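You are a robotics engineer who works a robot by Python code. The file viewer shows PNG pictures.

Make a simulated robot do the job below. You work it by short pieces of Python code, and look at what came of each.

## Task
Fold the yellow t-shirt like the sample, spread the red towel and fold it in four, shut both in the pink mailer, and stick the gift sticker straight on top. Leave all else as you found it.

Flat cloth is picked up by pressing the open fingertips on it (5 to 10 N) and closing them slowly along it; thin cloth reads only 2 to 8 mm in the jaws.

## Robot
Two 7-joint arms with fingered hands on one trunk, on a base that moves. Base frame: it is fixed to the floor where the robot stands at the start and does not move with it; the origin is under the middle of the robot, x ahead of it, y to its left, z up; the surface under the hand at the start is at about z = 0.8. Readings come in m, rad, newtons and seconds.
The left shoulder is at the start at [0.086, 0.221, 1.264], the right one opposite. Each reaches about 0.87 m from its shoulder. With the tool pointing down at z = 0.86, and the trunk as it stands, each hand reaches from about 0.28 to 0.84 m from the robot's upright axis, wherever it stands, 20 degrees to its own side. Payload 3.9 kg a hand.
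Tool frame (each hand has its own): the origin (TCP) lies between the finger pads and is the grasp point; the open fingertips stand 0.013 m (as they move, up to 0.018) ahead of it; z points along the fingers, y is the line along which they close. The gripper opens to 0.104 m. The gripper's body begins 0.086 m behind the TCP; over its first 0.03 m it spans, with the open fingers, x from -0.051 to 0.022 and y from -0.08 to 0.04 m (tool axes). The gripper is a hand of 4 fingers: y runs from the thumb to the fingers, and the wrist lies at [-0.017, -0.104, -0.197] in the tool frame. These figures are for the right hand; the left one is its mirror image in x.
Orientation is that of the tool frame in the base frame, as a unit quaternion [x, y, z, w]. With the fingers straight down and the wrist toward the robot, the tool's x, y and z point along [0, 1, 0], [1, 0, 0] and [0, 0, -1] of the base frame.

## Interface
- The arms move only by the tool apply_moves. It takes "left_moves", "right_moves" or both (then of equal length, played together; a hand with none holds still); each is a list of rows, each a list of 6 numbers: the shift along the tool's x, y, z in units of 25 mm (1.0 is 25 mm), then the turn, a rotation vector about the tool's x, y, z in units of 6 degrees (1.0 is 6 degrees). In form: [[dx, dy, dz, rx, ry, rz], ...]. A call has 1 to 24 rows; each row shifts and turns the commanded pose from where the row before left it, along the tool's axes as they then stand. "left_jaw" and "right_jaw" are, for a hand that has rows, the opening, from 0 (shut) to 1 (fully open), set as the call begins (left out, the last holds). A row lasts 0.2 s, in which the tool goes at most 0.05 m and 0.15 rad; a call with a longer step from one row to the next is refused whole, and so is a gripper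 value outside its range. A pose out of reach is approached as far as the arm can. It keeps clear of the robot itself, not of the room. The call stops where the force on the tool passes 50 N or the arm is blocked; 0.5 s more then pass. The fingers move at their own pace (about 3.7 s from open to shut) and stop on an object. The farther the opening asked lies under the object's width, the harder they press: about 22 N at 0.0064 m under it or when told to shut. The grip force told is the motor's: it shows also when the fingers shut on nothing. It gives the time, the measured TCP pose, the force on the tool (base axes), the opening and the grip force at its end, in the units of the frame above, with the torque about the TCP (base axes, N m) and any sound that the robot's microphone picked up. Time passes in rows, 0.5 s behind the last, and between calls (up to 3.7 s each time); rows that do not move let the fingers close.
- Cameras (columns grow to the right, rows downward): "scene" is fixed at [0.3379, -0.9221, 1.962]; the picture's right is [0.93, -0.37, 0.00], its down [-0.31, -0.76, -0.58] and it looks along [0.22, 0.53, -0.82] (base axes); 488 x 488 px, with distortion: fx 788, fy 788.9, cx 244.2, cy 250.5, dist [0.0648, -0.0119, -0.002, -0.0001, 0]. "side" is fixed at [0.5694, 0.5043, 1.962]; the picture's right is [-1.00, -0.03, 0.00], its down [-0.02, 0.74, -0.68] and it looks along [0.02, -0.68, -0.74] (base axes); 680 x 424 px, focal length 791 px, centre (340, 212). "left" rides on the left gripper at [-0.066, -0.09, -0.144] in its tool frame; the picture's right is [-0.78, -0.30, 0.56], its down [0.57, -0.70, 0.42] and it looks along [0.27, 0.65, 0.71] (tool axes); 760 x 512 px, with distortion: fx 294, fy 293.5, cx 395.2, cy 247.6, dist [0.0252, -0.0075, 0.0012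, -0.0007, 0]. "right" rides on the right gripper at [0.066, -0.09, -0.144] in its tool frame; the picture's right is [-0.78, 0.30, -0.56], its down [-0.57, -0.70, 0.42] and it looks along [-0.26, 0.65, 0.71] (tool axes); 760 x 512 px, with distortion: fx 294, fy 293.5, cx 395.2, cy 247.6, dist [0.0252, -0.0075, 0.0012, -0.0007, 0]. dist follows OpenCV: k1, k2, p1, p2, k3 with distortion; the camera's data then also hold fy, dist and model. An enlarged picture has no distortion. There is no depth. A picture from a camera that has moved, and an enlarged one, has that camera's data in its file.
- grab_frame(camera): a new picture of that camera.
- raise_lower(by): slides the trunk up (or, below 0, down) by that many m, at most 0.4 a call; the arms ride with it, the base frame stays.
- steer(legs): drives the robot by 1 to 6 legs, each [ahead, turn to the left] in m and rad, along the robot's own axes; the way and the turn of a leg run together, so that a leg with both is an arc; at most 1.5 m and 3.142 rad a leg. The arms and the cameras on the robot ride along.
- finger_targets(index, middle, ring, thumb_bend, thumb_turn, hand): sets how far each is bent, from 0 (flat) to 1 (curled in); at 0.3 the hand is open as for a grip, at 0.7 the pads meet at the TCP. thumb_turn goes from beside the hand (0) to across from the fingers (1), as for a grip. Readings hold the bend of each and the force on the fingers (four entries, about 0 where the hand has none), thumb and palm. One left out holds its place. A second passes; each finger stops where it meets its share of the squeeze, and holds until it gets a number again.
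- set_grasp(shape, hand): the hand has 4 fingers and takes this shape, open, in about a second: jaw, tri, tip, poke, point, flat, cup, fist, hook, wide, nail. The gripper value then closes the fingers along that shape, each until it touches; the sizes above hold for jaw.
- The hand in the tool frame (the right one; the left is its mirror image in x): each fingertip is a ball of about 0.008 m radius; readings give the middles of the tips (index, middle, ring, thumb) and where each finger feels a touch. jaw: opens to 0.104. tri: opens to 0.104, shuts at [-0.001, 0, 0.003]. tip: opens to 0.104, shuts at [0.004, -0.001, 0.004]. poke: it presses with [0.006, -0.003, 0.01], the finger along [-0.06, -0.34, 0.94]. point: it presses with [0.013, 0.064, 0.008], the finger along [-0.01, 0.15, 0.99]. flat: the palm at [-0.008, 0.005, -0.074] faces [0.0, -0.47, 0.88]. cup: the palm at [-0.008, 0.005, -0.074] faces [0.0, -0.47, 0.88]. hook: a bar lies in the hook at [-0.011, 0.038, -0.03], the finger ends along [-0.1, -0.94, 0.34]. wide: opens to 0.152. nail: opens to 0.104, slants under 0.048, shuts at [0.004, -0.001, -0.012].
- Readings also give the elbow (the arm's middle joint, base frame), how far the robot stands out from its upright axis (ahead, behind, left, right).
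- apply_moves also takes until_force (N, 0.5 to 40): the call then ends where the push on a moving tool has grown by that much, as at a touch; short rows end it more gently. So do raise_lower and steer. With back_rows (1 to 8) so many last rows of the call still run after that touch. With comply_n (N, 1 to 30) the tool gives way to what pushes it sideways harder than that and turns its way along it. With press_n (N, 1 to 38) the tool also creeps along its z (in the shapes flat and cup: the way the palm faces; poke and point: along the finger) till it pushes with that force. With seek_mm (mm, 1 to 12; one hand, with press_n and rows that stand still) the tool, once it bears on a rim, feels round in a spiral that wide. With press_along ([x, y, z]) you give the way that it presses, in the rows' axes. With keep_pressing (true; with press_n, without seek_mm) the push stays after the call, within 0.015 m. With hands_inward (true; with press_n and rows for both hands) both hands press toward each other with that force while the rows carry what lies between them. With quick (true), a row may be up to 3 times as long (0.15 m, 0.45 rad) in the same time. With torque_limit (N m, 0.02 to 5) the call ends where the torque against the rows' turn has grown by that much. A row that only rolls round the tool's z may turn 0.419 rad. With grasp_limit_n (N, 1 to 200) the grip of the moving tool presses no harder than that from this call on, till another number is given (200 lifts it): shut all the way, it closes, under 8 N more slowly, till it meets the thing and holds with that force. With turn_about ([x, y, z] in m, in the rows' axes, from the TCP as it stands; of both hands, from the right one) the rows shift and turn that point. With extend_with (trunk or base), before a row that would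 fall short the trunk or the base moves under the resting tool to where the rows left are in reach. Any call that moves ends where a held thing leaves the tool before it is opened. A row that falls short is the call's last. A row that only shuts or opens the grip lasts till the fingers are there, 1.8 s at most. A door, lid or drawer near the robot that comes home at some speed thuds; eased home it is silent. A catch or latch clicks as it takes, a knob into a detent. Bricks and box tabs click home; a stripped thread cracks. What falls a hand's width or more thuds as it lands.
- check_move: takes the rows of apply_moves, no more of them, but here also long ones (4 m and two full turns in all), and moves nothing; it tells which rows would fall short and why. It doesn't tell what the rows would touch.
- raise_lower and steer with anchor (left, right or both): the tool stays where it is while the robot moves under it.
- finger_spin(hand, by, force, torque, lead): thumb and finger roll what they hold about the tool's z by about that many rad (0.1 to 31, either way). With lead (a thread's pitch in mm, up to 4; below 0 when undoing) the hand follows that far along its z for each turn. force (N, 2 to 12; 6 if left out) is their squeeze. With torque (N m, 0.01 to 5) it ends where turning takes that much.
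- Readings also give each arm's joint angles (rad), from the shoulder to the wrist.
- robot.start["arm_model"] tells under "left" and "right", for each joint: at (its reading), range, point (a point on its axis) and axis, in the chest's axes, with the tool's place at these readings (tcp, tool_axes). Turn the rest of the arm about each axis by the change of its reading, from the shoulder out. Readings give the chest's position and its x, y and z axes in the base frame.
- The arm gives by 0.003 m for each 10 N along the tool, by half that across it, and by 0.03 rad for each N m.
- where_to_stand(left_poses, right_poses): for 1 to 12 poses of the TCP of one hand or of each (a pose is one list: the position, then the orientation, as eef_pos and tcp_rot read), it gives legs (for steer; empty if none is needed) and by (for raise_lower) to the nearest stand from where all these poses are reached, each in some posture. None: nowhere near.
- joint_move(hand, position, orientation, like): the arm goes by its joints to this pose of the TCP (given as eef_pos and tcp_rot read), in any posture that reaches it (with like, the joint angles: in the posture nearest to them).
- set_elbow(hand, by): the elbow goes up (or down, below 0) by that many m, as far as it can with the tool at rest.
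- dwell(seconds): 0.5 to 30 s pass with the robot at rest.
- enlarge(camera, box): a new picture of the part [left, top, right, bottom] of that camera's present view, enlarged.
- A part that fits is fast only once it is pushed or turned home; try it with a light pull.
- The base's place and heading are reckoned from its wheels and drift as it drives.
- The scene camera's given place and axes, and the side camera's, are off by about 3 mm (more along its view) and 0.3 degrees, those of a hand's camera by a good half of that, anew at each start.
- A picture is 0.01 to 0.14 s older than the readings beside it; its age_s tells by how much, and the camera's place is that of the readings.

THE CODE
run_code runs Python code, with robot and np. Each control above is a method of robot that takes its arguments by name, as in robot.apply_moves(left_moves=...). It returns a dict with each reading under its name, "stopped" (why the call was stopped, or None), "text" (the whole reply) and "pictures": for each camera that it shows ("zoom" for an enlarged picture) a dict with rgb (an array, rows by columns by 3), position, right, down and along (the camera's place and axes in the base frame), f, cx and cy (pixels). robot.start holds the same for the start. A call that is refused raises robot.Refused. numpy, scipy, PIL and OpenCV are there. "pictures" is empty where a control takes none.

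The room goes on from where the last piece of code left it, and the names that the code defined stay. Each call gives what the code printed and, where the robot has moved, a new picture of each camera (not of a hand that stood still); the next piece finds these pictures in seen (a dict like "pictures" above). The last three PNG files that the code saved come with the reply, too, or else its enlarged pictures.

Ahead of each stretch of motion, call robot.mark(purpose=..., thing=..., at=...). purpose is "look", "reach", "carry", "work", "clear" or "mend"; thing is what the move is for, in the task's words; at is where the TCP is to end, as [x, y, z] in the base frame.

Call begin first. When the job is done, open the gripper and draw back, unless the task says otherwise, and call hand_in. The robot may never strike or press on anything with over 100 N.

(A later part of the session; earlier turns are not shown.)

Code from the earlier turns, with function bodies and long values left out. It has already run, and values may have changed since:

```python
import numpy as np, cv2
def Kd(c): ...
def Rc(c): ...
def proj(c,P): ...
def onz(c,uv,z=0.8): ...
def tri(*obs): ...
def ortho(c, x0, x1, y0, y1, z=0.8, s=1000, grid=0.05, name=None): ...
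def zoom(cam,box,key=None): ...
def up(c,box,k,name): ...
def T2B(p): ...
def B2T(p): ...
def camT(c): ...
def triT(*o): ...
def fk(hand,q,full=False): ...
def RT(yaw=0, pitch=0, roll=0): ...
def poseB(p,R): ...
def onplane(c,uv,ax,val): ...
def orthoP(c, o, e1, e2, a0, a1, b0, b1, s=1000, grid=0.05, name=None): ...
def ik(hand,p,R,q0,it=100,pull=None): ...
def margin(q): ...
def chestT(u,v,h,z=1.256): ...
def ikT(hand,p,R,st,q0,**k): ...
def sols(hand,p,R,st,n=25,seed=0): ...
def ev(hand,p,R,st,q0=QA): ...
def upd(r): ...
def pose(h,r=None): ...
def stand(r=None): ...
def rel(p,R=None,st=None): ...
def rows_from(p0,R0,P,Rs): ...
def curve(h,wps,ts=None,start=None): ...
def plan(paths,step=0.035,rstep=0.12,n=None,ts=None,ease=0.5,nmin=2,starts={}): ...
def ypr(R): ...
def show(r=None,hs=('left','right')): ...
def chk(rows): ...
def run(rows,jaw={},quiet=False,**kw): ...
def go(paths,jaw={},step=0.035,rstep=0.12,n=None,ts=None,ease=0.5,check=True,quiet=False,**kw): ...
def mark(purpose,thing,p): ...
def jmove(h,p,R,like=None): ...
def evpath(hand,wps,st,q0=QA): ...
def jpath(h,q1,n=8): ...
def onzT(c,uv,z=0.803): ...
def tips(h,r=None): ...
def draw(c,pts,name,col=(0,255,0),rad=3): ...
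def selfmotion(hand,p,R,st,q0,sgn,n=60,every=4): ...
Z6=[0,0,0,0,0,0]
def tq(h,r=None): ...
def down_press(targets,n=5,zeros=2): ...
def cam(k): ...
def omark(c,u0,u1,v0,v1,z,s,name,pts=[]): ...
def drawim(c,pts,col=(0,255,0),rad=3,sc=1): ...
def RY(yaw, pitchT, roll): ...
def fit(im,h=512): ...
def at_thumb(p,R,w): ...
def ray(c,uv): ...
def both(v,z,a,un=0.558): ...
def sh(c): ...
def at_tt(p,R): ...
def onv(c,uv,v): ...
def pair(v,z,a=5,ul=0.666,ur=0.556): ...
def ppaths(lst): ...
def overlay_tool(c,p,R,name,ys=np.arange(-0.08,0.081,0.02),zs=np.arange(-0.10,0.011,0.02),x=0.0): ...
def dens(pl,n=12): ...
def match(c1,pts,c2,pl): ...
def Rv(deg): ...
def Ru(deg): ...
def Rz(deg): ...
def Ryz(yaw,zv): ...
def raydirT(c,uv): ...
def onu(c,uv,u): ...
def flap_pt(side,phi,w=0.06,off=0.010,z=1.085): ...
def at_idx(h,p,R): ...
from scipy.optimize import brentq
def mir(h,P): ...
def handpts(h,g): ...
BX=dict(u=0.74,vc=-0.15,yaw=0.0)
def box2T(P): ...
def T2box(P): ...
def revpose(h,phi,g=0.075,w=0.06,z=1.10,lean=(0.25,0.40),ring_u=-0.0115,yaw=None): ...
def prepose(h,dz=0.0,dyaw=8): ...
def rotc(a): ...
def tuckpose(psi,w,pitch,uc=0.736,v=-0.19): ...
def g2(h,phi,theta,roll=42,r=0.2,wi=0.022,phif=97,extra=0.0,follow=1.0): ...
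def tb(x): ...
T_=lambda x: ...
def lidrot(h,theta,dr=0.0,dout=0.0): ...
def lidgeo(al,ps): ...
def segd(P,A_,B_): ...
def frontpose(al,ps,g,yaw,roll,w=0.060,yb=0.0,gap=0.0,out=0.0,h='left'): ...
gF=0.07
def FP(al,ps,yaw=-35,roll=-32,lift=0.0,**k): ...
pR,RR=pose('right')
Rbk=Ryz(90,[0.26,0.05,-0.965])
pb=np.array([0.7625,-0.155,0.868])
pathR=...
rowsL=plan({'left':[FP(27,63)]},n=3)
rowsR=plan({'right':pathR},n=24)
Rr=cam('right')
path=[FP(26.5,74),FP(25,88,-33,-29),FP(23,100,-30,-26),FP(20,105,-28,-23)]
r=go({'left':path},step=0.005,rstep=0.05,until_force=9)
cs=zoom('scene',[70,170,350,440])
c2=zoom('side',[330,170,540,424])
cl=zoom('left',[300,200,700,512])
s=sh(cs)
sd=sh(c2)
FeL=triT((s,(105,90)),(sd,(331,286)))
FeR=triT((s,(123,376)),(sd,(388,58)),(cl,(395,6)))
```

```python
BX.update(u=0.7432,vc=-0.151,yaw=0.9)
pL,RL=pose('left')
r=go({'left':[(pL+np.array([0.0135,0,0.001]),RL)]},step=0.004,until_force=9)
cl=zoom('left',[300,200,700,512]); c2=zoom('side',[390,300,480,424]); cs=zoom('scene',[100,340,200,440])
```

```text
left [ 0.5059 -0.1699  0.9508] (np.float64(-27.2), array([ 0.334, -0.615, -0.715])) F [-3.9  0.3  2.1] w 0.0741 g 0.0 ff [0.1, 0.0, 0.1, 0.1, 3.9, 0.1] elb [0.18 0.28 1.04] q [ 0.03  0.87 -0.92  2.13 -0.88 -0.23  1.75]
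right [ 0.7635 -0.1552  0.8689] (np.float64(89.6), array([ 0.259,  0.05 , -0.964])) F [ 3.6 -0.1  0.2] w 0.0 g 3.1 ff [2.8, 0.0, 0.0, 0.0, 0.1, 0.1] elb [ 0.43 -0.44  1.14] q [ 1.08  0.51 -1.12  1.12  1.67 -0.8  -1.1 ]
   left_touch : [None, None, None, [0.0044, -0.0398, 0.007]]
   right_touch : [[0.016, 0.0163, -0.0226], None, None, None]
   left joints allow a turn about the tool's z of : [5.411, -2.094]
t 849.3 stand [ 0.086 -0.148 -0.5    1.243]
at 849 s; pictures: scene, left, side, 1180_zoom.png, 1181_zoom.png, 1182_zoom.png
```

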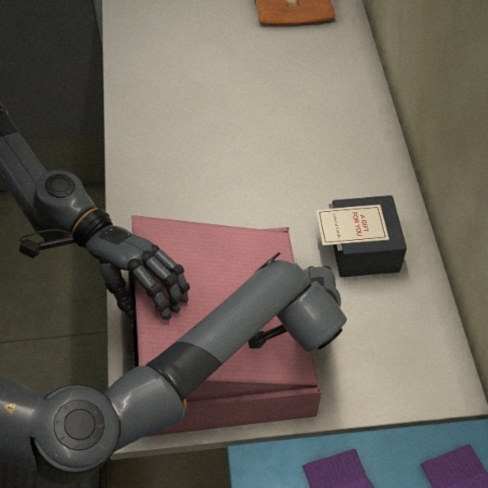

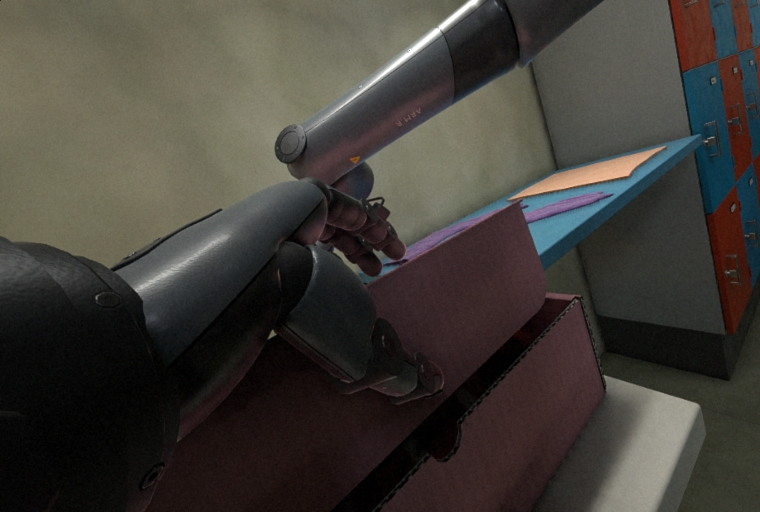

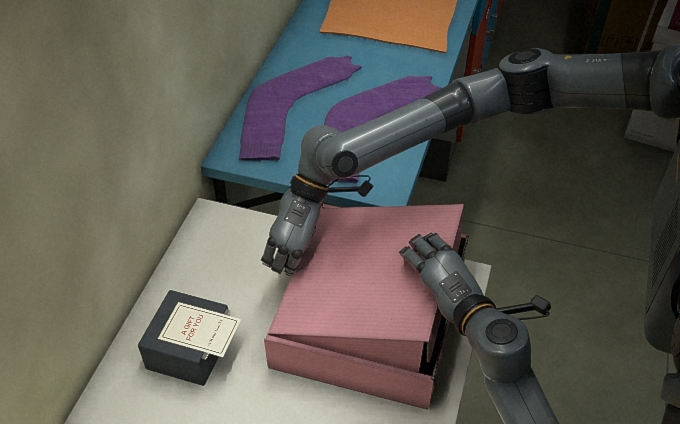

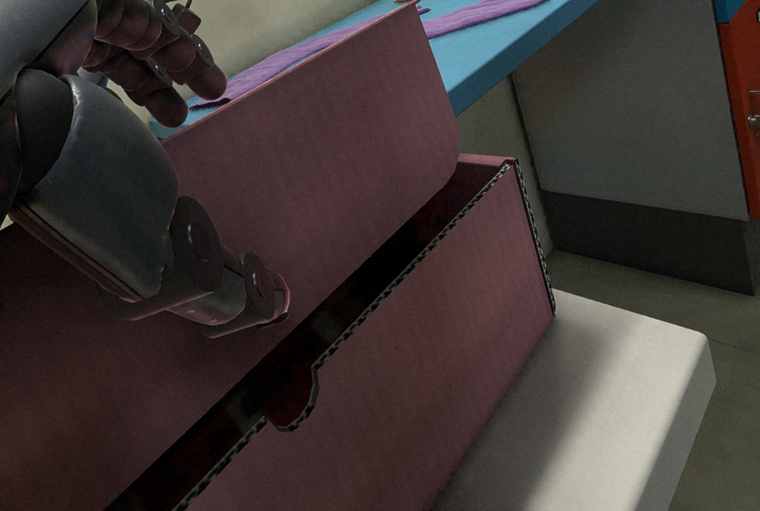

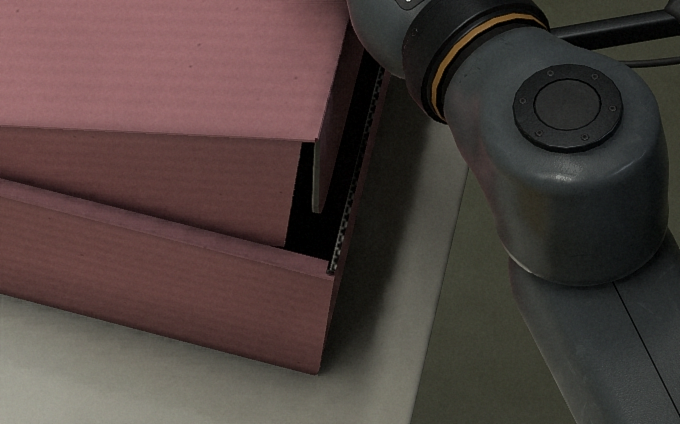

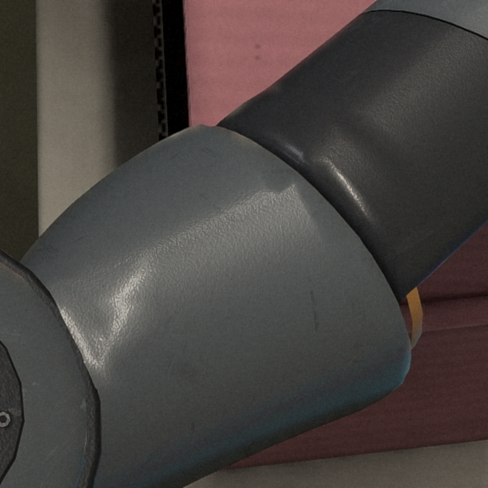

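```python
pL,RL=pose('left')
r=go({'left':[(pL+np.array([-0.002,0,-0.020]),RL)]},step=0.004,until_force=7,quiet=True); show(r)
cl=zoom('left',[300,200,700,512])
def presspose(al,tu,tz,yaw=-25,roll=-15,yb=0.0,dz=0.0):
    Fe,l,nl,f,nf=lidgeo(al,95); th=T2box([tu,BX['vc']+yb,tz]); hp=handpts('left',gF)
    def pr(pt):
        R=Rz(yaw)@Rv(-pt)@Ru(roll)@RT(0,0,0); return th-R@hp['thumb'][0],R
    pt=brentq(lambda pt:min((pr(pt)[0]+pr(pt)[1]@hp[k][0]-Fe)@nl for k in 'imr')-0.0095,-25,85); p,R=pr(pt)
    return box2T(p)+np.array([0,0,dz]),Rz(BX['yaw'])@R
for a_ in ((12.5,0.458,0.901),(7,0.447,0.889),(0,0.447,0.862)):
    p,R=presspose(*a_); print(np.round(p,3),np.round(R[:,2],2),[np.round(p+R@handpts('left',gF)[k][0],3) for k in 'imr'])
```

```text
left [ 0.5051 -0.1695  0.9315] (np.float64(-27.3), array([ 0.337, -0.614, -0.714])) F [-3.4 -0.1  2.2] w 0.0701 g 0.0 ff [0.0, 0.4, 0.3, 0.0, 3.2, 0.0] elb [0.16 0.27 1.02] q [-0.04  0.79 -0.87  2.07 -0.94 -0.16  1.73]
right [ 0.7638 -0.1551  0.8687] (np.float64(89.6), array([ 0.259,  0.05 , -0.964])) F [ 3.2 -0.   0.6] w 0.0 g 3.1 ff [3.1, 0.0, 0.0, 0.1, 0.0, 0.0] elb [ 0.43 -0.44  1.14] q [ 1.08  0.51 -1.12  1.12  1.67 -0.8  -1.1 ]
   left_touch : [None, [0.0118, 0.037, 0.0082], [0.0342, 0.0382, 0.0042], [0.0042, -0.0394, 0.0053]]
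   right_touch : [[0.0155, 0.0163, -0.0221], None, None, None]
   left joints allow a turn about the tool's z of : [5.411, -1.92]
t 851.2 stand [ 0.086 -0.148 -0.5    1.243]
[ 0.49  -0.164  0.927] [ 0.38 -0.45 -0.81] [array([ 0.518, -0.19 ,  0.95 ]), array([ 0.53 , -0.172,  0.945]), array([ 0.54 , -0.151,  0.943])]
[ 0.481 -0.165  0.911] [ 0.3  -0.42 -0.86] [array([ 0.511, -0.192,  0.93 ]), array([ 0.523, -0.173,  0.925]), array([ 0.533, -0.153,  0.923])]
[ 0.481 -0.165  0.885] [ 0.31 -0.42 -0.85] [array([ 0.511, -0.192,  0.904]), array([ 0.522, -0.173,  0.899]), array([ 0.532, -0.152,  0.897])]
at 851 s; pictures: scene, left, side, 1186_zoom.png
```

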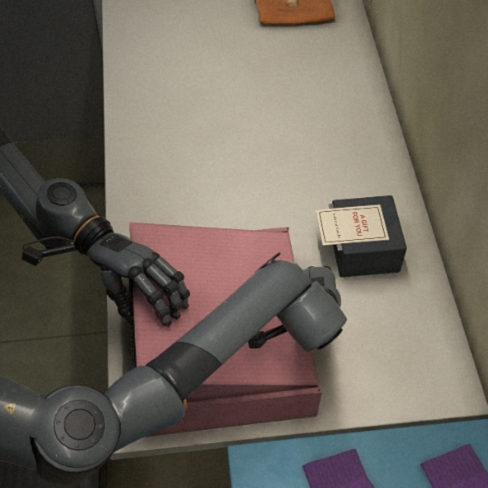

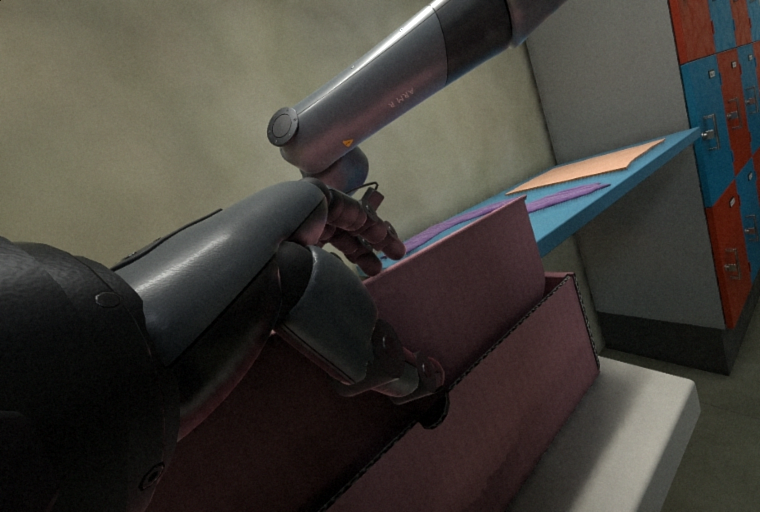

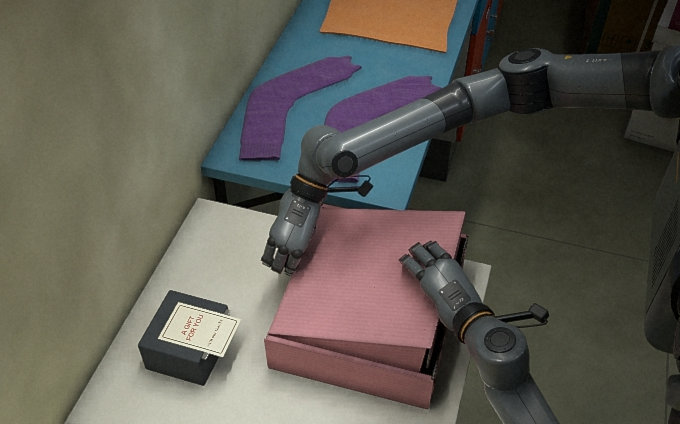

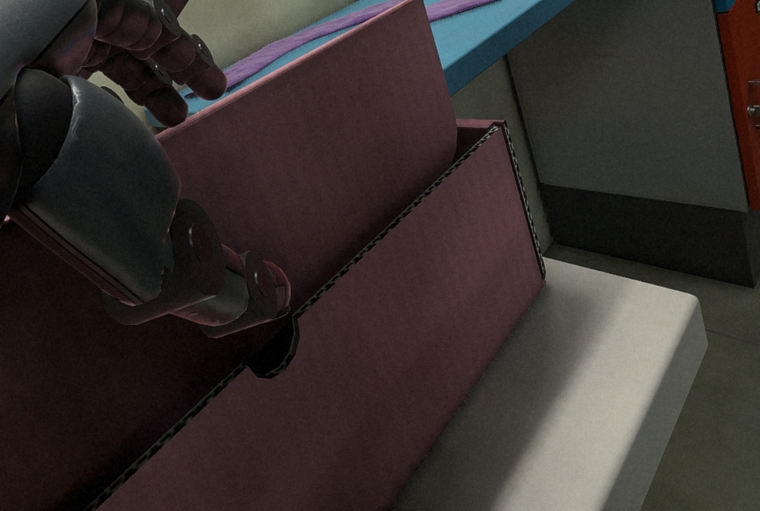

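```python
print(tips('left'))
gF=0.086
path=[presspose(13,0.456,0.904,-27,-19),presspose(7,0.452,0.888),presspose(1.5,0.452,0.866)]
for p,R in path: print(np.round(p,3),[np.round(p+R@handpts('left',gF)[k][0],3) for k in 'imr'])
mark('work','pink mailer',path[-1][0].tolist())
r=run(plan({'left':path[:1]},n=4),jaw={'left':0.825},quiet=True); show(r)
r=go({'left':path[1:]},step=0.005,until_force=12)
print(tips('left'))
cl=zoom('left',[300,150,700,512]); c2=zoom('side',[250,170,540,424])
```

```text
[[ 0.528  -0.1943  0.9579]
 [ 0.5429 -0.1796  0.9524]
 [ 0.5556 -0.1614  0.9483]
 [ 0.4765 -0.1564  0.9031]]
[ 0.497 -0.17   0.929] [array([ 0.533, -0.201,  0.951]), array([ 0.545, -0.183,  0.944]), array([ 0.556, -0.163,  0.941])]
[ 0.494 -0.169  0.91 ] [array([ 0.533, -0.199,  0.928]), array([ 0.544, -0.181,  0.923]), array([ 0.554, -0.16 ,  0.921])]
[ 0.494 -0.169  0.89 ] [array([ 0.532, -0.199,  0.91 ]), array([ 0.543, -0.18 ,  0.904]), array([ 0.553, -0.159,  0.902])]
left [ 0.4974 -0.1704  0.9296] (np.float64(-26.3), array([ 0.227, -0.48 , -0.847])) F [ 0.8 -0.4  3.5] w 0.0863 g 0.0 ff [0.0, 2.1, 1.0, 0.1, 0.2, 0.0] elb [0.26 0.3  1.08] q [ 0.36  1.01 -1.25  2.25 -0.48 -0.6   1.63]
right [ 0.7628 -0.1548  0.8684] (np.float64(89.6), array([ 0.261,  0.05 , -0.964])) F [ 0.5 -0.3  0.6] w 0.0 g 3.0 ff [0.2, 0.1, 0.0, 0.0, 0.1, 0.0] elb [ 0.43 -0.44  1.14] q [ 1.08  0.52 -1.12  1.12  1.67 -0.8  -1.1 ]
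   left_touch : [None, [0.0137, 0.0498, 0.0107], [0.035, 0.0477, 0.0052], None]
   left joints allow a turn about the tool's z of : [5.76, -1.745]
t 852.5 stand [ 0.086 -0.148 -0.5    1.243]
left [ 0.4933 -0.1689  0.8886] (np.float64(-24.1), array([ 0.258, -0.393, -0.883])) F [-0.7 -0.2  2.6] w 0.0847 g 0.1 ff [0.0, 0.1, 1.9, 0.0, 0.0, 0.1] elb [0.25 0.28 1.06] q [ 0.34  0.93 -1.31  2.18 -0.56 -0.71  1.63]
right [ 0.7629 -0.1548  0.8687] (np.float64(89.6), array([ 0.261,  0.05 , -0.964])) F [-0.1 -0.1  0.3] w 0.0 g 2.8 ff [0.0, 0.1, 0.0, 0.1, 0.0, 0.0] elb [ 0.43 -0.44  1.14] q [ 1.08  0.52 -1.12  1.12  1.67 -0.8  -1.1 ]
   left_touch : [None, None, [0.0374, 0.0528, 0.0083], None]
   left joints allow a turn about the tool's z of : [5.934, -1.92]
t 855.6 stand [ 0.086 -0.148 -0.5    1.243]
[[ 0.5308 -0.1989  0.9086]
 [ 0.5412 -0.1801  0.9028]
 [ 0.5526 -0.159   0.9012]
 [ 0.451  -0.1501  0.8646]]
at 856 s; pictures: scene, left, side, 1191_zoom.png, 1192_zoom.png
```

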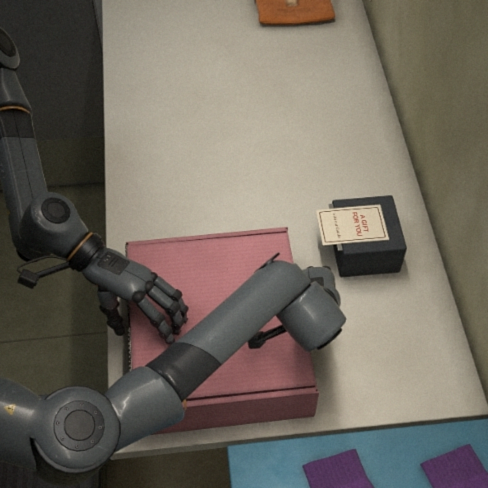

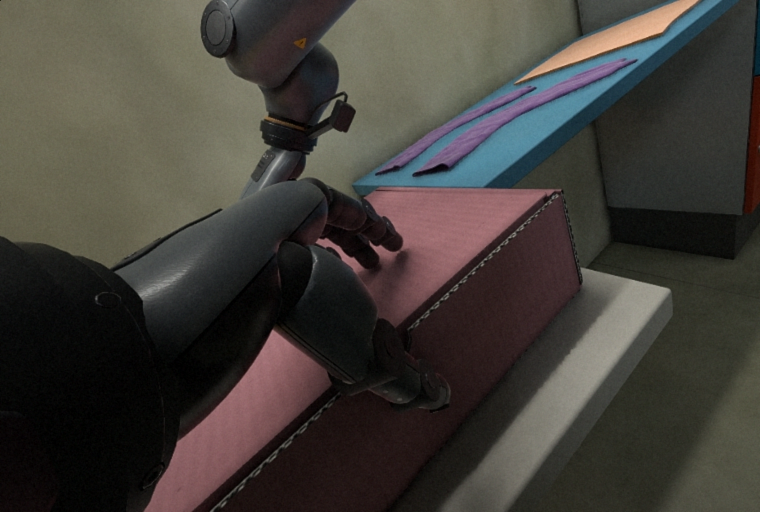

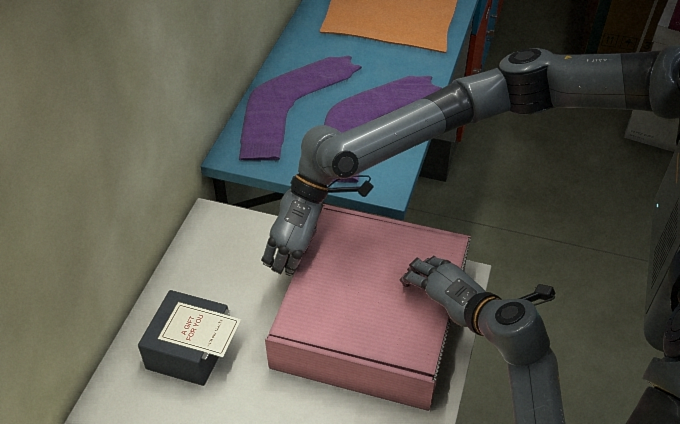

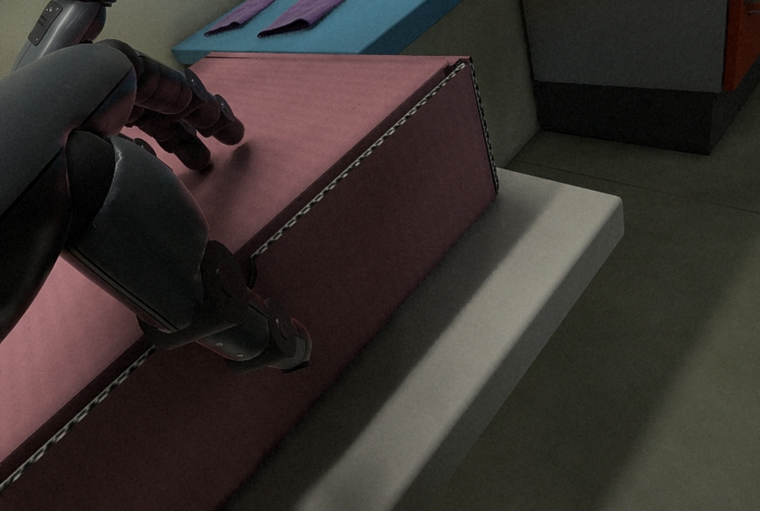

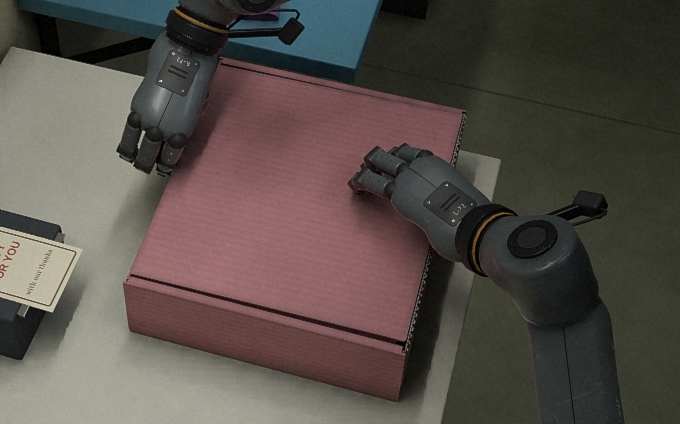

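```python
pL,RL=pose('left')
mark('work','pink mailer',(pL+np.array([0,0,-0.008])).tolist())
r=go({'left':[(pL+np.array([0,0,-0.014]),RL)]},step=0.0015,until_force=6,ease=0)
print(r.get('stopped')); print(tips('left')); print([l for l in r['text'].split('\n') if 'sound' in l.lower() or 'click' in l.lower()])
cl=zoom('left',[300,150,700,512]); c2=zoom('side',[250,170,540,424])
```

```text
STOPPED: stopped in row 10 (left hand): the force on the tool changed by as much as was asked; the commanded pose now lies on the row's line, as far along as the tool got
left [ 0.4929 -0.1687  0.8808] (np.float64(-24.3), array([ 0.266, -0.392, -0.881])) F [-0.1  0.5  3.9] w 0.0853 g 0.0 ff [0.1, 0.0, 3.4, 0.0, 0.0, 0.0] elb [0.25 0.28 1.06] q [ 0.32  0.92 -1.31  2.15 -0.59 -0.7   1.64]
right [ 0.7627 -0.1545  0.8688] (np.float64(89.6), array([ 0.261,  0.05 , -0.964])) F [ 0.2 -0.   0.2] w 0.0 g 3.0 ff [0.2, 0.0, 0.0, 0.0, 0.1, 0.1] elb [ 0.43 -0.44  1.14] q [ 1.08  0.52 -1.12  1.12  1.67 -0.8  -1.1 ]
   left_touch : [None, None, [0.0384, 0.053, 0.0089], None]
   left joints allow a turn about the tool's z of : [5.934, -1.92]
   stopped in row 10 (left hand) : the force on the tool changed by as much as was asked; the commanded pose now lies on the row's line, as far along as the tool got
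t 858.2 stand [ 0.086 -0.148 -0.5    1.243]
stopped in row 10 (left hand): the force on the tool changed by as much as was asked; the commanded pose now lies on the row's line, as far along as the tool got
[[ 0.5302 -0.1988  0.9011]
 [ 0.5418 -0.1795  0.8965]
 [ 0.551  -0.1586  0.8933]
 [ 0.4509 -0.1498  0.8565]]
[]
at 858 s; pictures: scene, left, side, 1196_zoom.png, 1197_zoom.png
```

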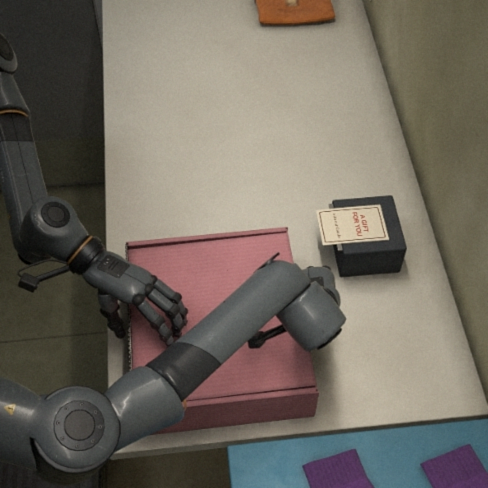

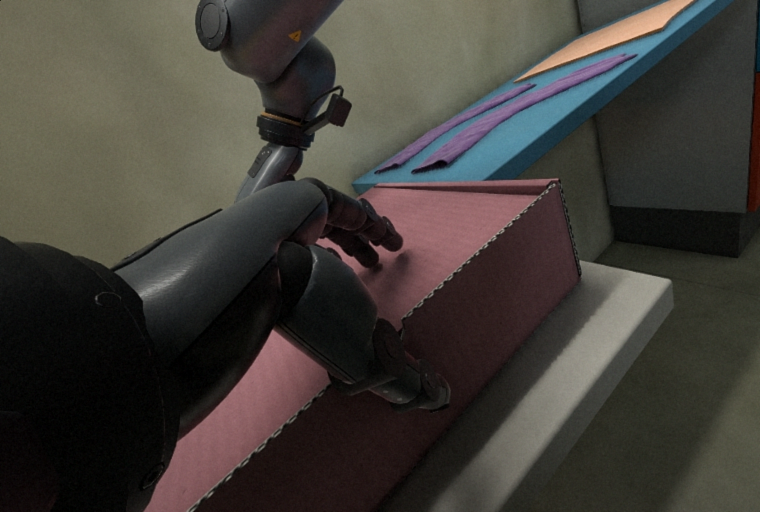

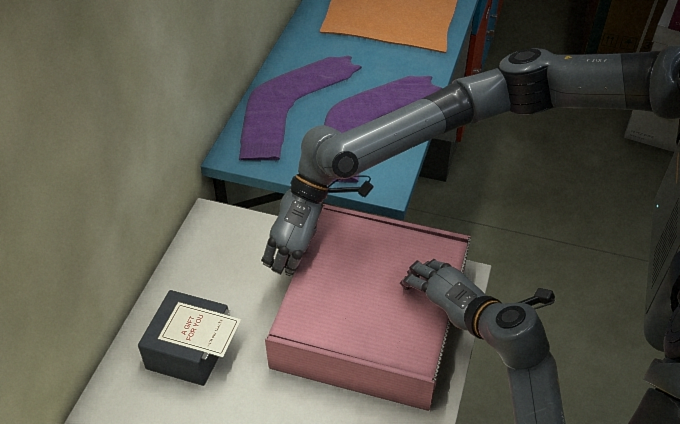

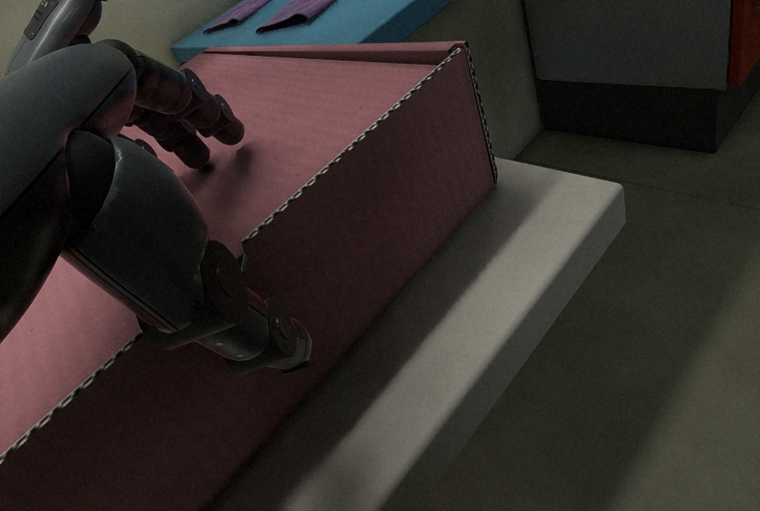

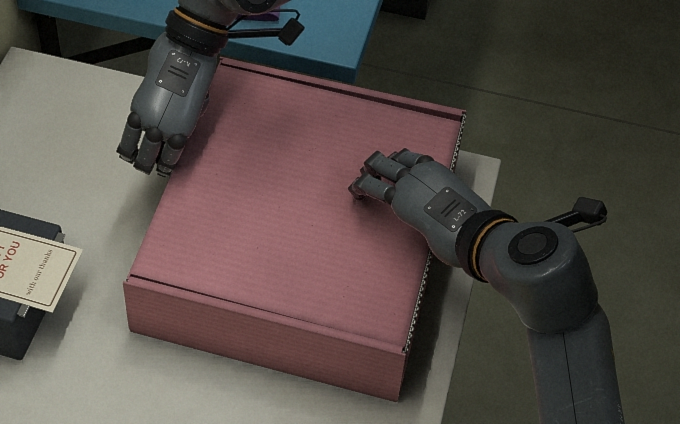

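```python
pL,RL=pose('left'); pR,RR=pose('right')
mark('clear','pink mailer',(pL+np.array([0.005,0.02,0.05])).tolist())
r=go({'left':[(pL+np.array([0,0,0.015]),RL),(pL+np.array([0.008,0.02,0.05]),RL)],'right':[(pR+np.array([0.006,0,0.02]),RR),(pR+np.array([0.004,-0.01,0.06]),RR)]},step=0.01)
cl=zoom('left',[300,150,700,512]); c2=zoom('side',[130,270,260,400]); cs=zoom('scene',[305,180,415,290])
```

```text
left [ 0.5012 -0.149   0.9293] (np.float64(-24.1), array([ 0.253, -0.39 , -0.885])) F [0.1 0.  0.5] w 0.0853 g 0.1 ff [0.0, 0.0, 0.1, 0.1, 0.1, 0.0] elb [0.26 0.31 1.1 ] q [ 0.39  1.05 -1.28  2.31 -0.43 -0.73  1.59]
right [ 0.7678 -0.1647  0.9277] (np.float64(89.6), array([ 0.261,  0.05 , -0.964])) F [ 0.1 -0.4  0.5] w 0.0 g 3.2 ff [0.0, 0.0, 0.1, 0.0, 0.0, 0.0] elb [ 0.43 -0.46  1.17] q [ 1.12  0.61 -1.08  1.24  1.66 -0.87 -1.02]
   left joints allow a turn about the tool's z of : [5.76, -1.745]
   right joints allow a turn about the tool's z of : [3.316, -0.698]
t 860.3 stand [ 0.086 -0.148 -0.5    1.244]
at 860 s; pictures: scene, right, left, side, 1201_zoom.png, 1202_zoom.png, 1203_zoom.png
```

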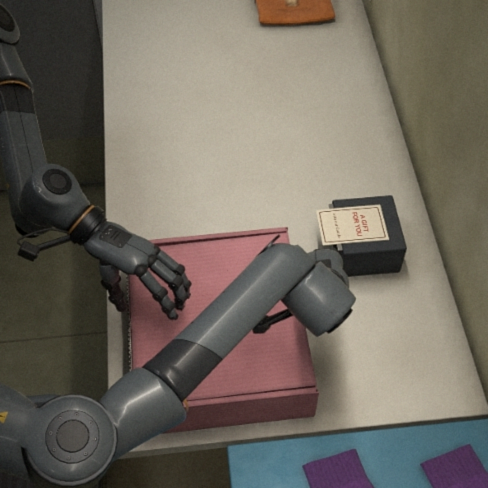

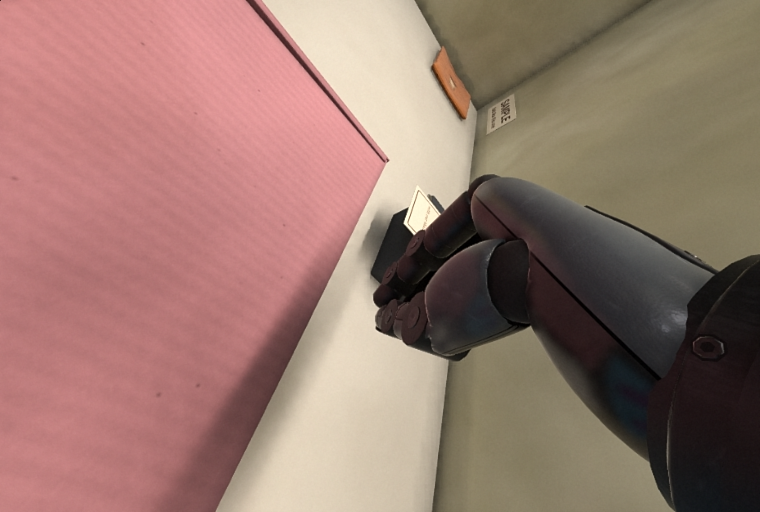

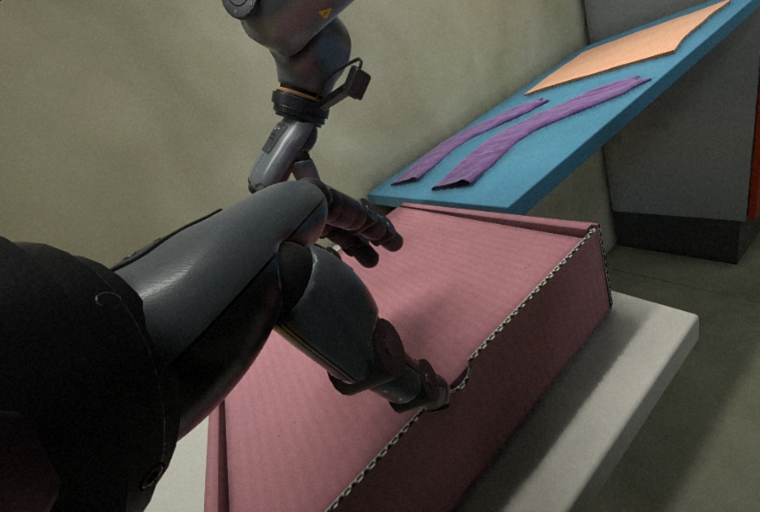

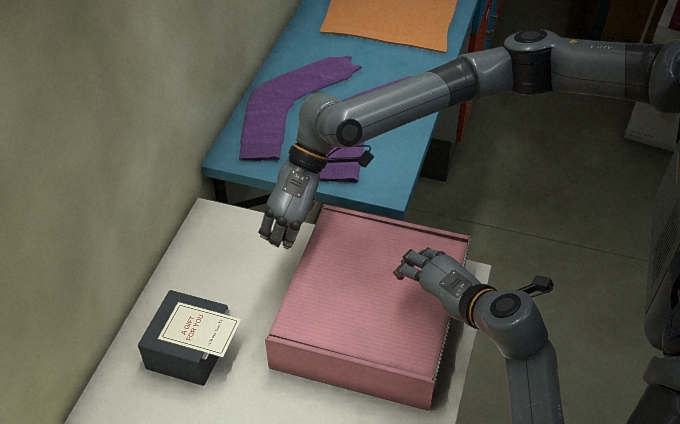

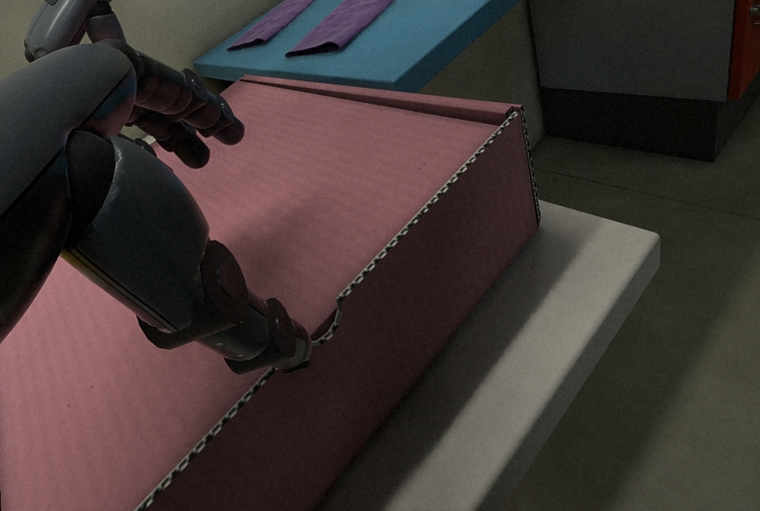

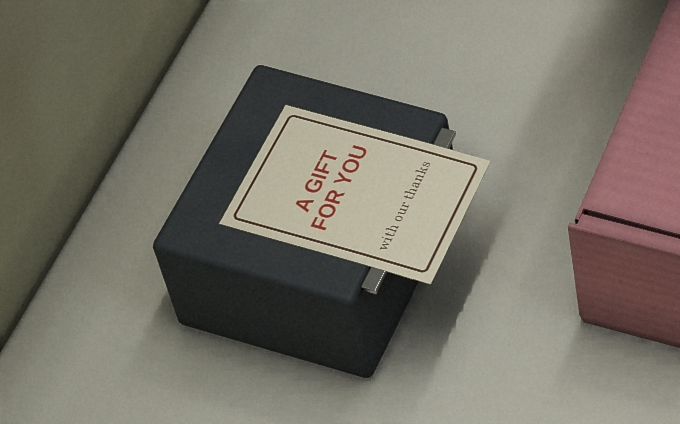

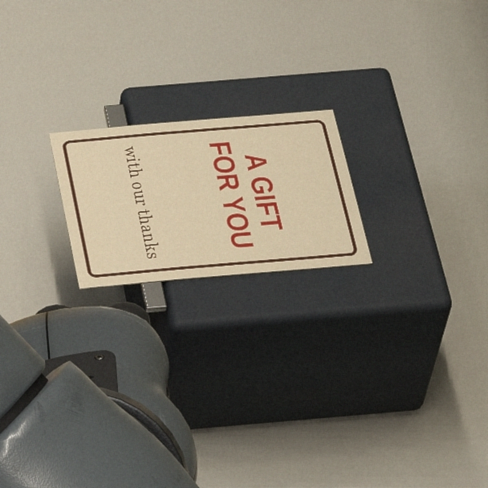

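```python
s=sh(cs); sd=sh(c2); Rr=cam('right')
ST={}
for n_,a,b in [('NL',(50,133),(430,283)),('NR',(79,288),(489,159)),('FR',(372,263),(286,105)),('FL',(332,110),(219,224)),('barL',(104,105),(374,293)),('barR',(148,311),(455,130))]:
    ST[n_]=triT((s,a),(sd,b)); print(n_,ST[n_])
print('rightcam NL',triT((Rr,(416,187)),(sd,(430,283))),'NR',triT((Rr,(404,223)),(sd,(489,159))))
print('box BL',T_(onzT(sd,(570,225),0.888)),T_(onzT(Rr,(388,161),0.888)))
c3=zoom('side',[240,180,500,424]); c4=zoom('scene',[110,210,340,440])
```

```text
NL (array([0.7989, 0.0466, 0.872 ]), [0.0016, 0.0016])
NR (array([ 0.7981, -0.0296,  0.8732]), [0.0022, 0.0022])
FR (array([ 0.9118, -0.03  ,  0.8727]), [0.002, 0.002])
FL (array([0.9127, 0.0462, 0.8717]), [0.0021, 0.0021])
barL (array([0.8231, 0.0593, 0.8706]), [0.0018, 0.0018])
barR (array([ 0.8224, -0.0422,  0.8716]), [0.0019, 0.0019])
rightcam NL (array([0.7978, 0.0477, 0.8725]), [0.0025, 0.0025]) NR (array([ 0.7968, -0.0268,  0.8763]), [0.0024, 0.0024])
box BL [0.7422 0.0041 0.888 ] [0.7377 0.0052 0.888 ]
at 860 s; pictures: 1206_zoom.png, 1207_zoom.png
```

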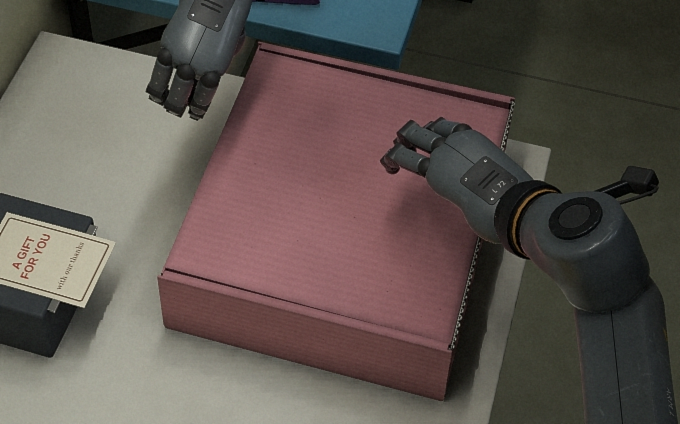

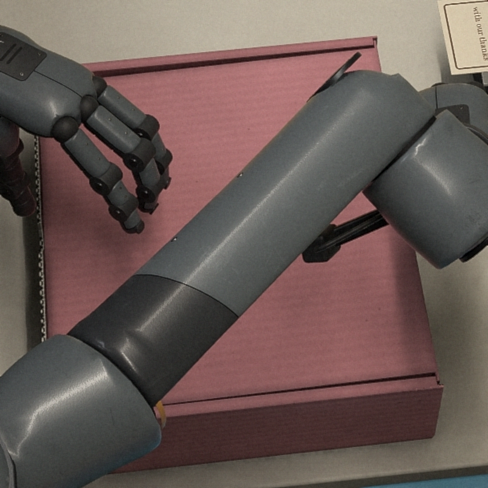

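```python
def Rst(sig,inp=35,yaw=0):
    s_=np.radians(sig); i_=np.radians(inp)
    y=np.array([np.sin(s_),0,np.cos(s_)]); z=np.array([np.cos(i_)*np.cos(s_),-np.sin(i_),-np.cos(i_)*np.sin(s_)])
    return Rz(yaw)@np.column_stack([np.cross(y,z),y,z])
Rs=Rst(36)
def atth(th,g,R=Rs): return (np.array(th)-R@np.array([0,-(g/2+0.008),0.004]),R)
pre=atth([0.783,0.026,0.860],0.03); grip=atth([0.809,0.012,0.860],0.03); print(pre[0],grip[0])
pL,RL=pose('left'); pR,RR=pose('right')
pathL=[(np.array([0.58,-0.04,0.985]),Ryz(-15,[0.45,-0.48,-0.75])),(np.array([0.72,0.045,0.95]),Rst(42)),(pre[0]+np.array([-0.015,0.012,0.012]),Rs),pre]
Rpr=Ryz(75,[0.15,0.12,-0.98])
pathR=[(pR+np.array([-0.01,-0.02,0.02]),RR),(np.array([0.735,-0.215,0.96]),RR),(np.array([0.71,-0.24,0.965]),Rpr),(np.array([0.695,-0.25,0.965]),Rpr)]
rows=plan({'left':pathL+[grip]},n=24); print(chk(rows))
```

```text
[0.7939 0.0283 0.8805] [0.8199 0.0143 0.8805]
every row is in reach
at 860 s; pictures: scene, side
```

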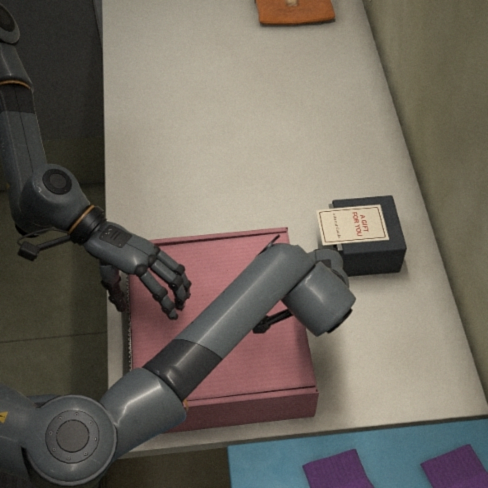

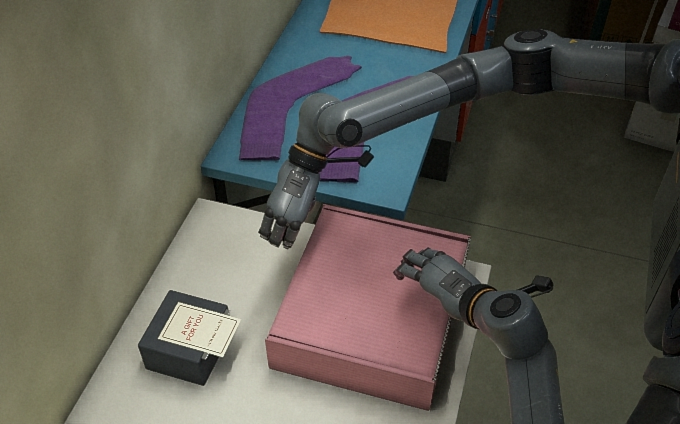

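```python
mark('reach','gift sticker',grip[0].tolist())
r=upd(robot.set_grasp(shape='tri',hand='left'))
r=go({'left':pathL,'right':pathR},jaw={'left':0.29},step=0.022)
print(tips('left'))
cl=zoom('left',[330,190,560,400]); c2=zoom('side',[130,270,330,424]); cs=zoom('scene',[230,150,420,300])
```

```text
left [0.7947 0.0263 0.8803] (np.float64(0.1), array([ 0.66 , -0.58 , -0.477])) F [0.4 0.1 0.7] w 0.0302 g 0.1 ff [0.0, 0.0, 0.0, 0.0, 0.0, 0.0] elb [0.28 0.11 0.98] q [ 0.34  0.15 -0.01  0.9  -0.69  0.65  1.15]
right [ 0.6951 -0.2504  0.9659] (np.float64(75.0), array([ 0.151,  0.122, -0.981])) F [ 0.1 -0.2  0.2] w 0.0 g 3.0 ff [0.0, 0.0, 0.0, 0.0, 0.1, 0.1] elb [ 0.36 -0.57  1.19] q [ 0.95  1.05 -1.    1.75  1.7  -0.77 -0.65]
   left joints allow a turn about the tool's z of : [0.873, -4.014]
   right joints allow a turn about the tool's z of : [3.142, -2.618]
t 867.7 stand [ 0.086 -0.148 -0.5    1.243]
[[0.8062 0.0164 0.9002]
 [0.8157 0.0327 0.893 ]
 [0.7692 0.0814 0.8907]
 [0.7826 0.0247 0.8593]]
at 868 s; pictures: scene, right, left, side, 1213_zoom.png, 1214_zoom.png, 1215_zoom.png
```

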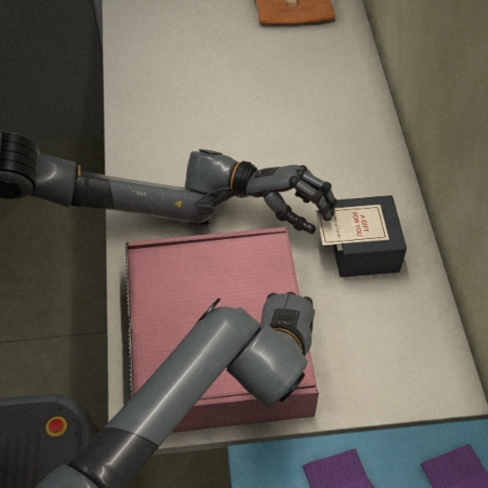

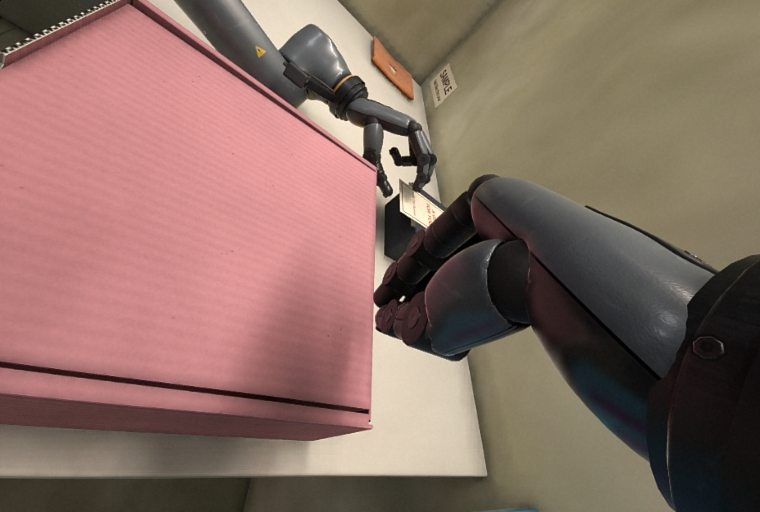

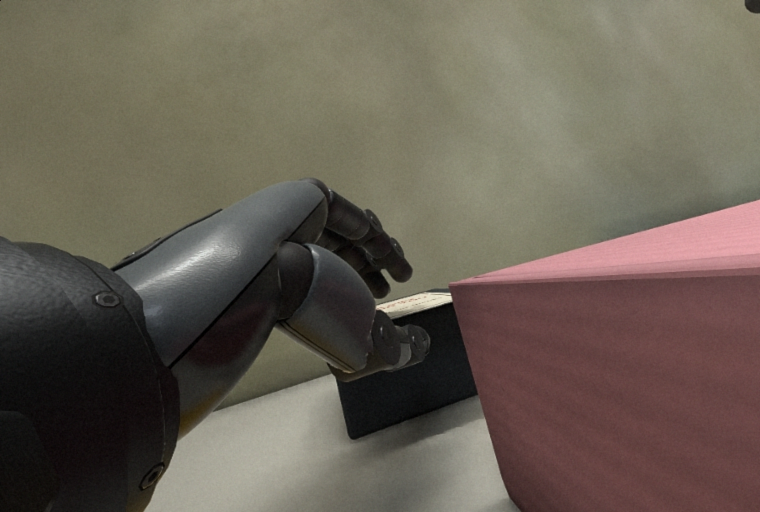

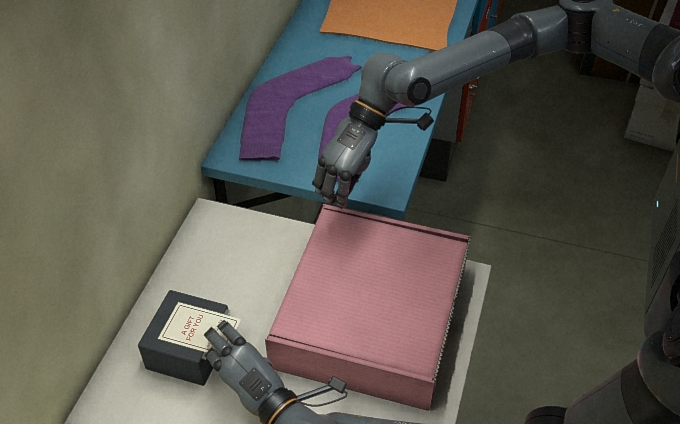

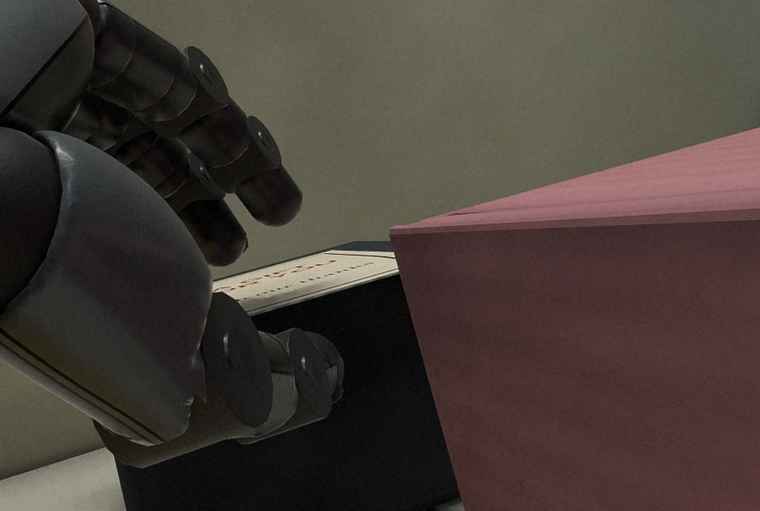

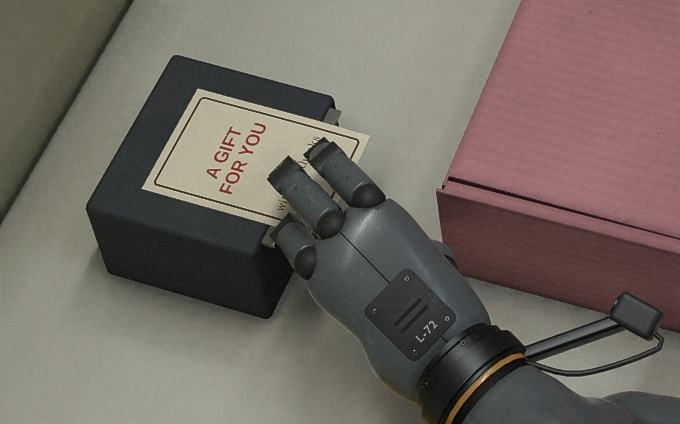

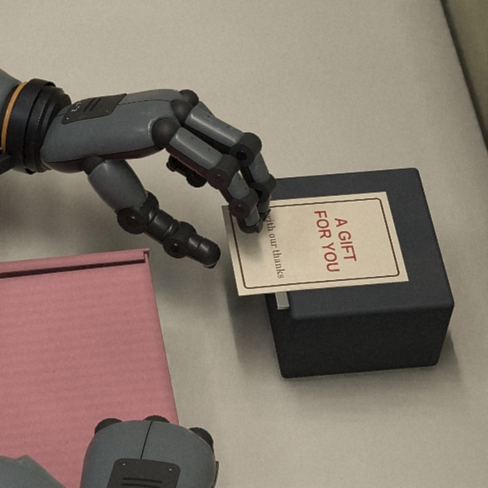

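```python
s=sh(cs); sd=sh(c2)
print([np.round(onu(cl,uv,0.7985),4) for uv in [(250,316),(330,294),(398,275)]])
print('thumb',triT((cl,(320,365)),(s,(208,254))),tips('left')[3])
print('index',triT((cl,(272,196)),(s,(256,223))),tips('left')[0])
print('box corner',triT((cl,(390,228)),(s,(148,250))),triT((sd,(437,191)),(s,(148,250))))
```

```text
[array([0.7985, 0.0322, 0.8731]), array([0.7985, 0.0108, 0.873 ]), array([ 0.7985, -0.0082,  0.8731])]
thumb (array([0.7849, 0.0189, 0.8583]), [0.0022, 0.0022]) [0.7826 0.0247 0.8593]
index (array([0.8131, 0.0133, 0.8988]), [0.0039, 0.0039]) [0.8062 0.0164 0.9002]
box corner (array([0.7413, 0.0076, 0.887 ]), [0.004, 0.004]) (array([0.7414, 0.0039, 0.8862]), [0.0015, 0.0015])
at 868 s; pictures: none, as the robot has not moved
```

```python
grip=atth([0.807,0.015,0.8605],0.03)
r=go({'left':[grip]},step=0.006,until_force=3,quiet=True); show(r,('left',))
cl0=zoom('left',[330,190,560,400])
fin=atth([0.807,0.015,0.8715],0.0)
rows=plan({'left':[fin]},n=6,ease=0); rows={'left':list(rows['left'])+[Z6]*2}
r=run(rows,jaw={'left':0.0},quiet=True); show(r,('left',)); print(tips('left'))
cl=zoom('left',[330,190,560,400]); cs=zoom('scene',[280,160,420,290])
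```

```text
left [0.8192 0.0174 0.8806] (np.float64(-0.1), array([ 0.664, -0.57 , -0.483])) F [0.3 0.1 0.7] w 0.0302 g 0.1 ff [0.0, 0.1, 0.1, 0.0, 0.1, 0.1] elb [0.31 0.1  1.  ] q [ 0.44  0.13  0.    0.77 -0.66  0.65  1.09]
   left joints allow a turn about the tool's z of : [0.524, -3.665]
t 869.3 stand [ 0.086 -0.148 -0.5    1.243]
left [0.8093 0.017  0.8817] (np.float64(0.1), array([ 0.664, -0.575, -0.477])) F [ 3.7 -0.7  3.9] w 0.0 g 22.1 ff [10.2, 11.6, 0.0, 0.1, 16.6, 0.0] elb [0.3  0.1  0.99] q [ 0.4   0.13 -0.    0.83 -0.66  0.65  1.11]
   left_mean force : [2.65, -0.83, 2.77]
   left_touch : [[-0.0077, 0.0015, 0.0046], [0.0118, 0.0045, 0.0054], None, [-0.0002, 0.0027, 0.0013]]
   right_mean force : [0.14, -0.15, 0.29]
   left joints allow a turn about the tool's z of : [0.698, -3.84]
t 871.4 stand [ 0.086 -0.148 -0.5    1.243]
[[0.8129 0.009  0.8887]
 [0.8231 0.0232 0.8841]
 [0.7801 0.0752 0.894 ]
 [0.8087 0.0162 0.8784]]
at 871 s; pictures: scene, left, side, 1219_zoom.png, 1221_zoom.png, 1222_zoom.png
```

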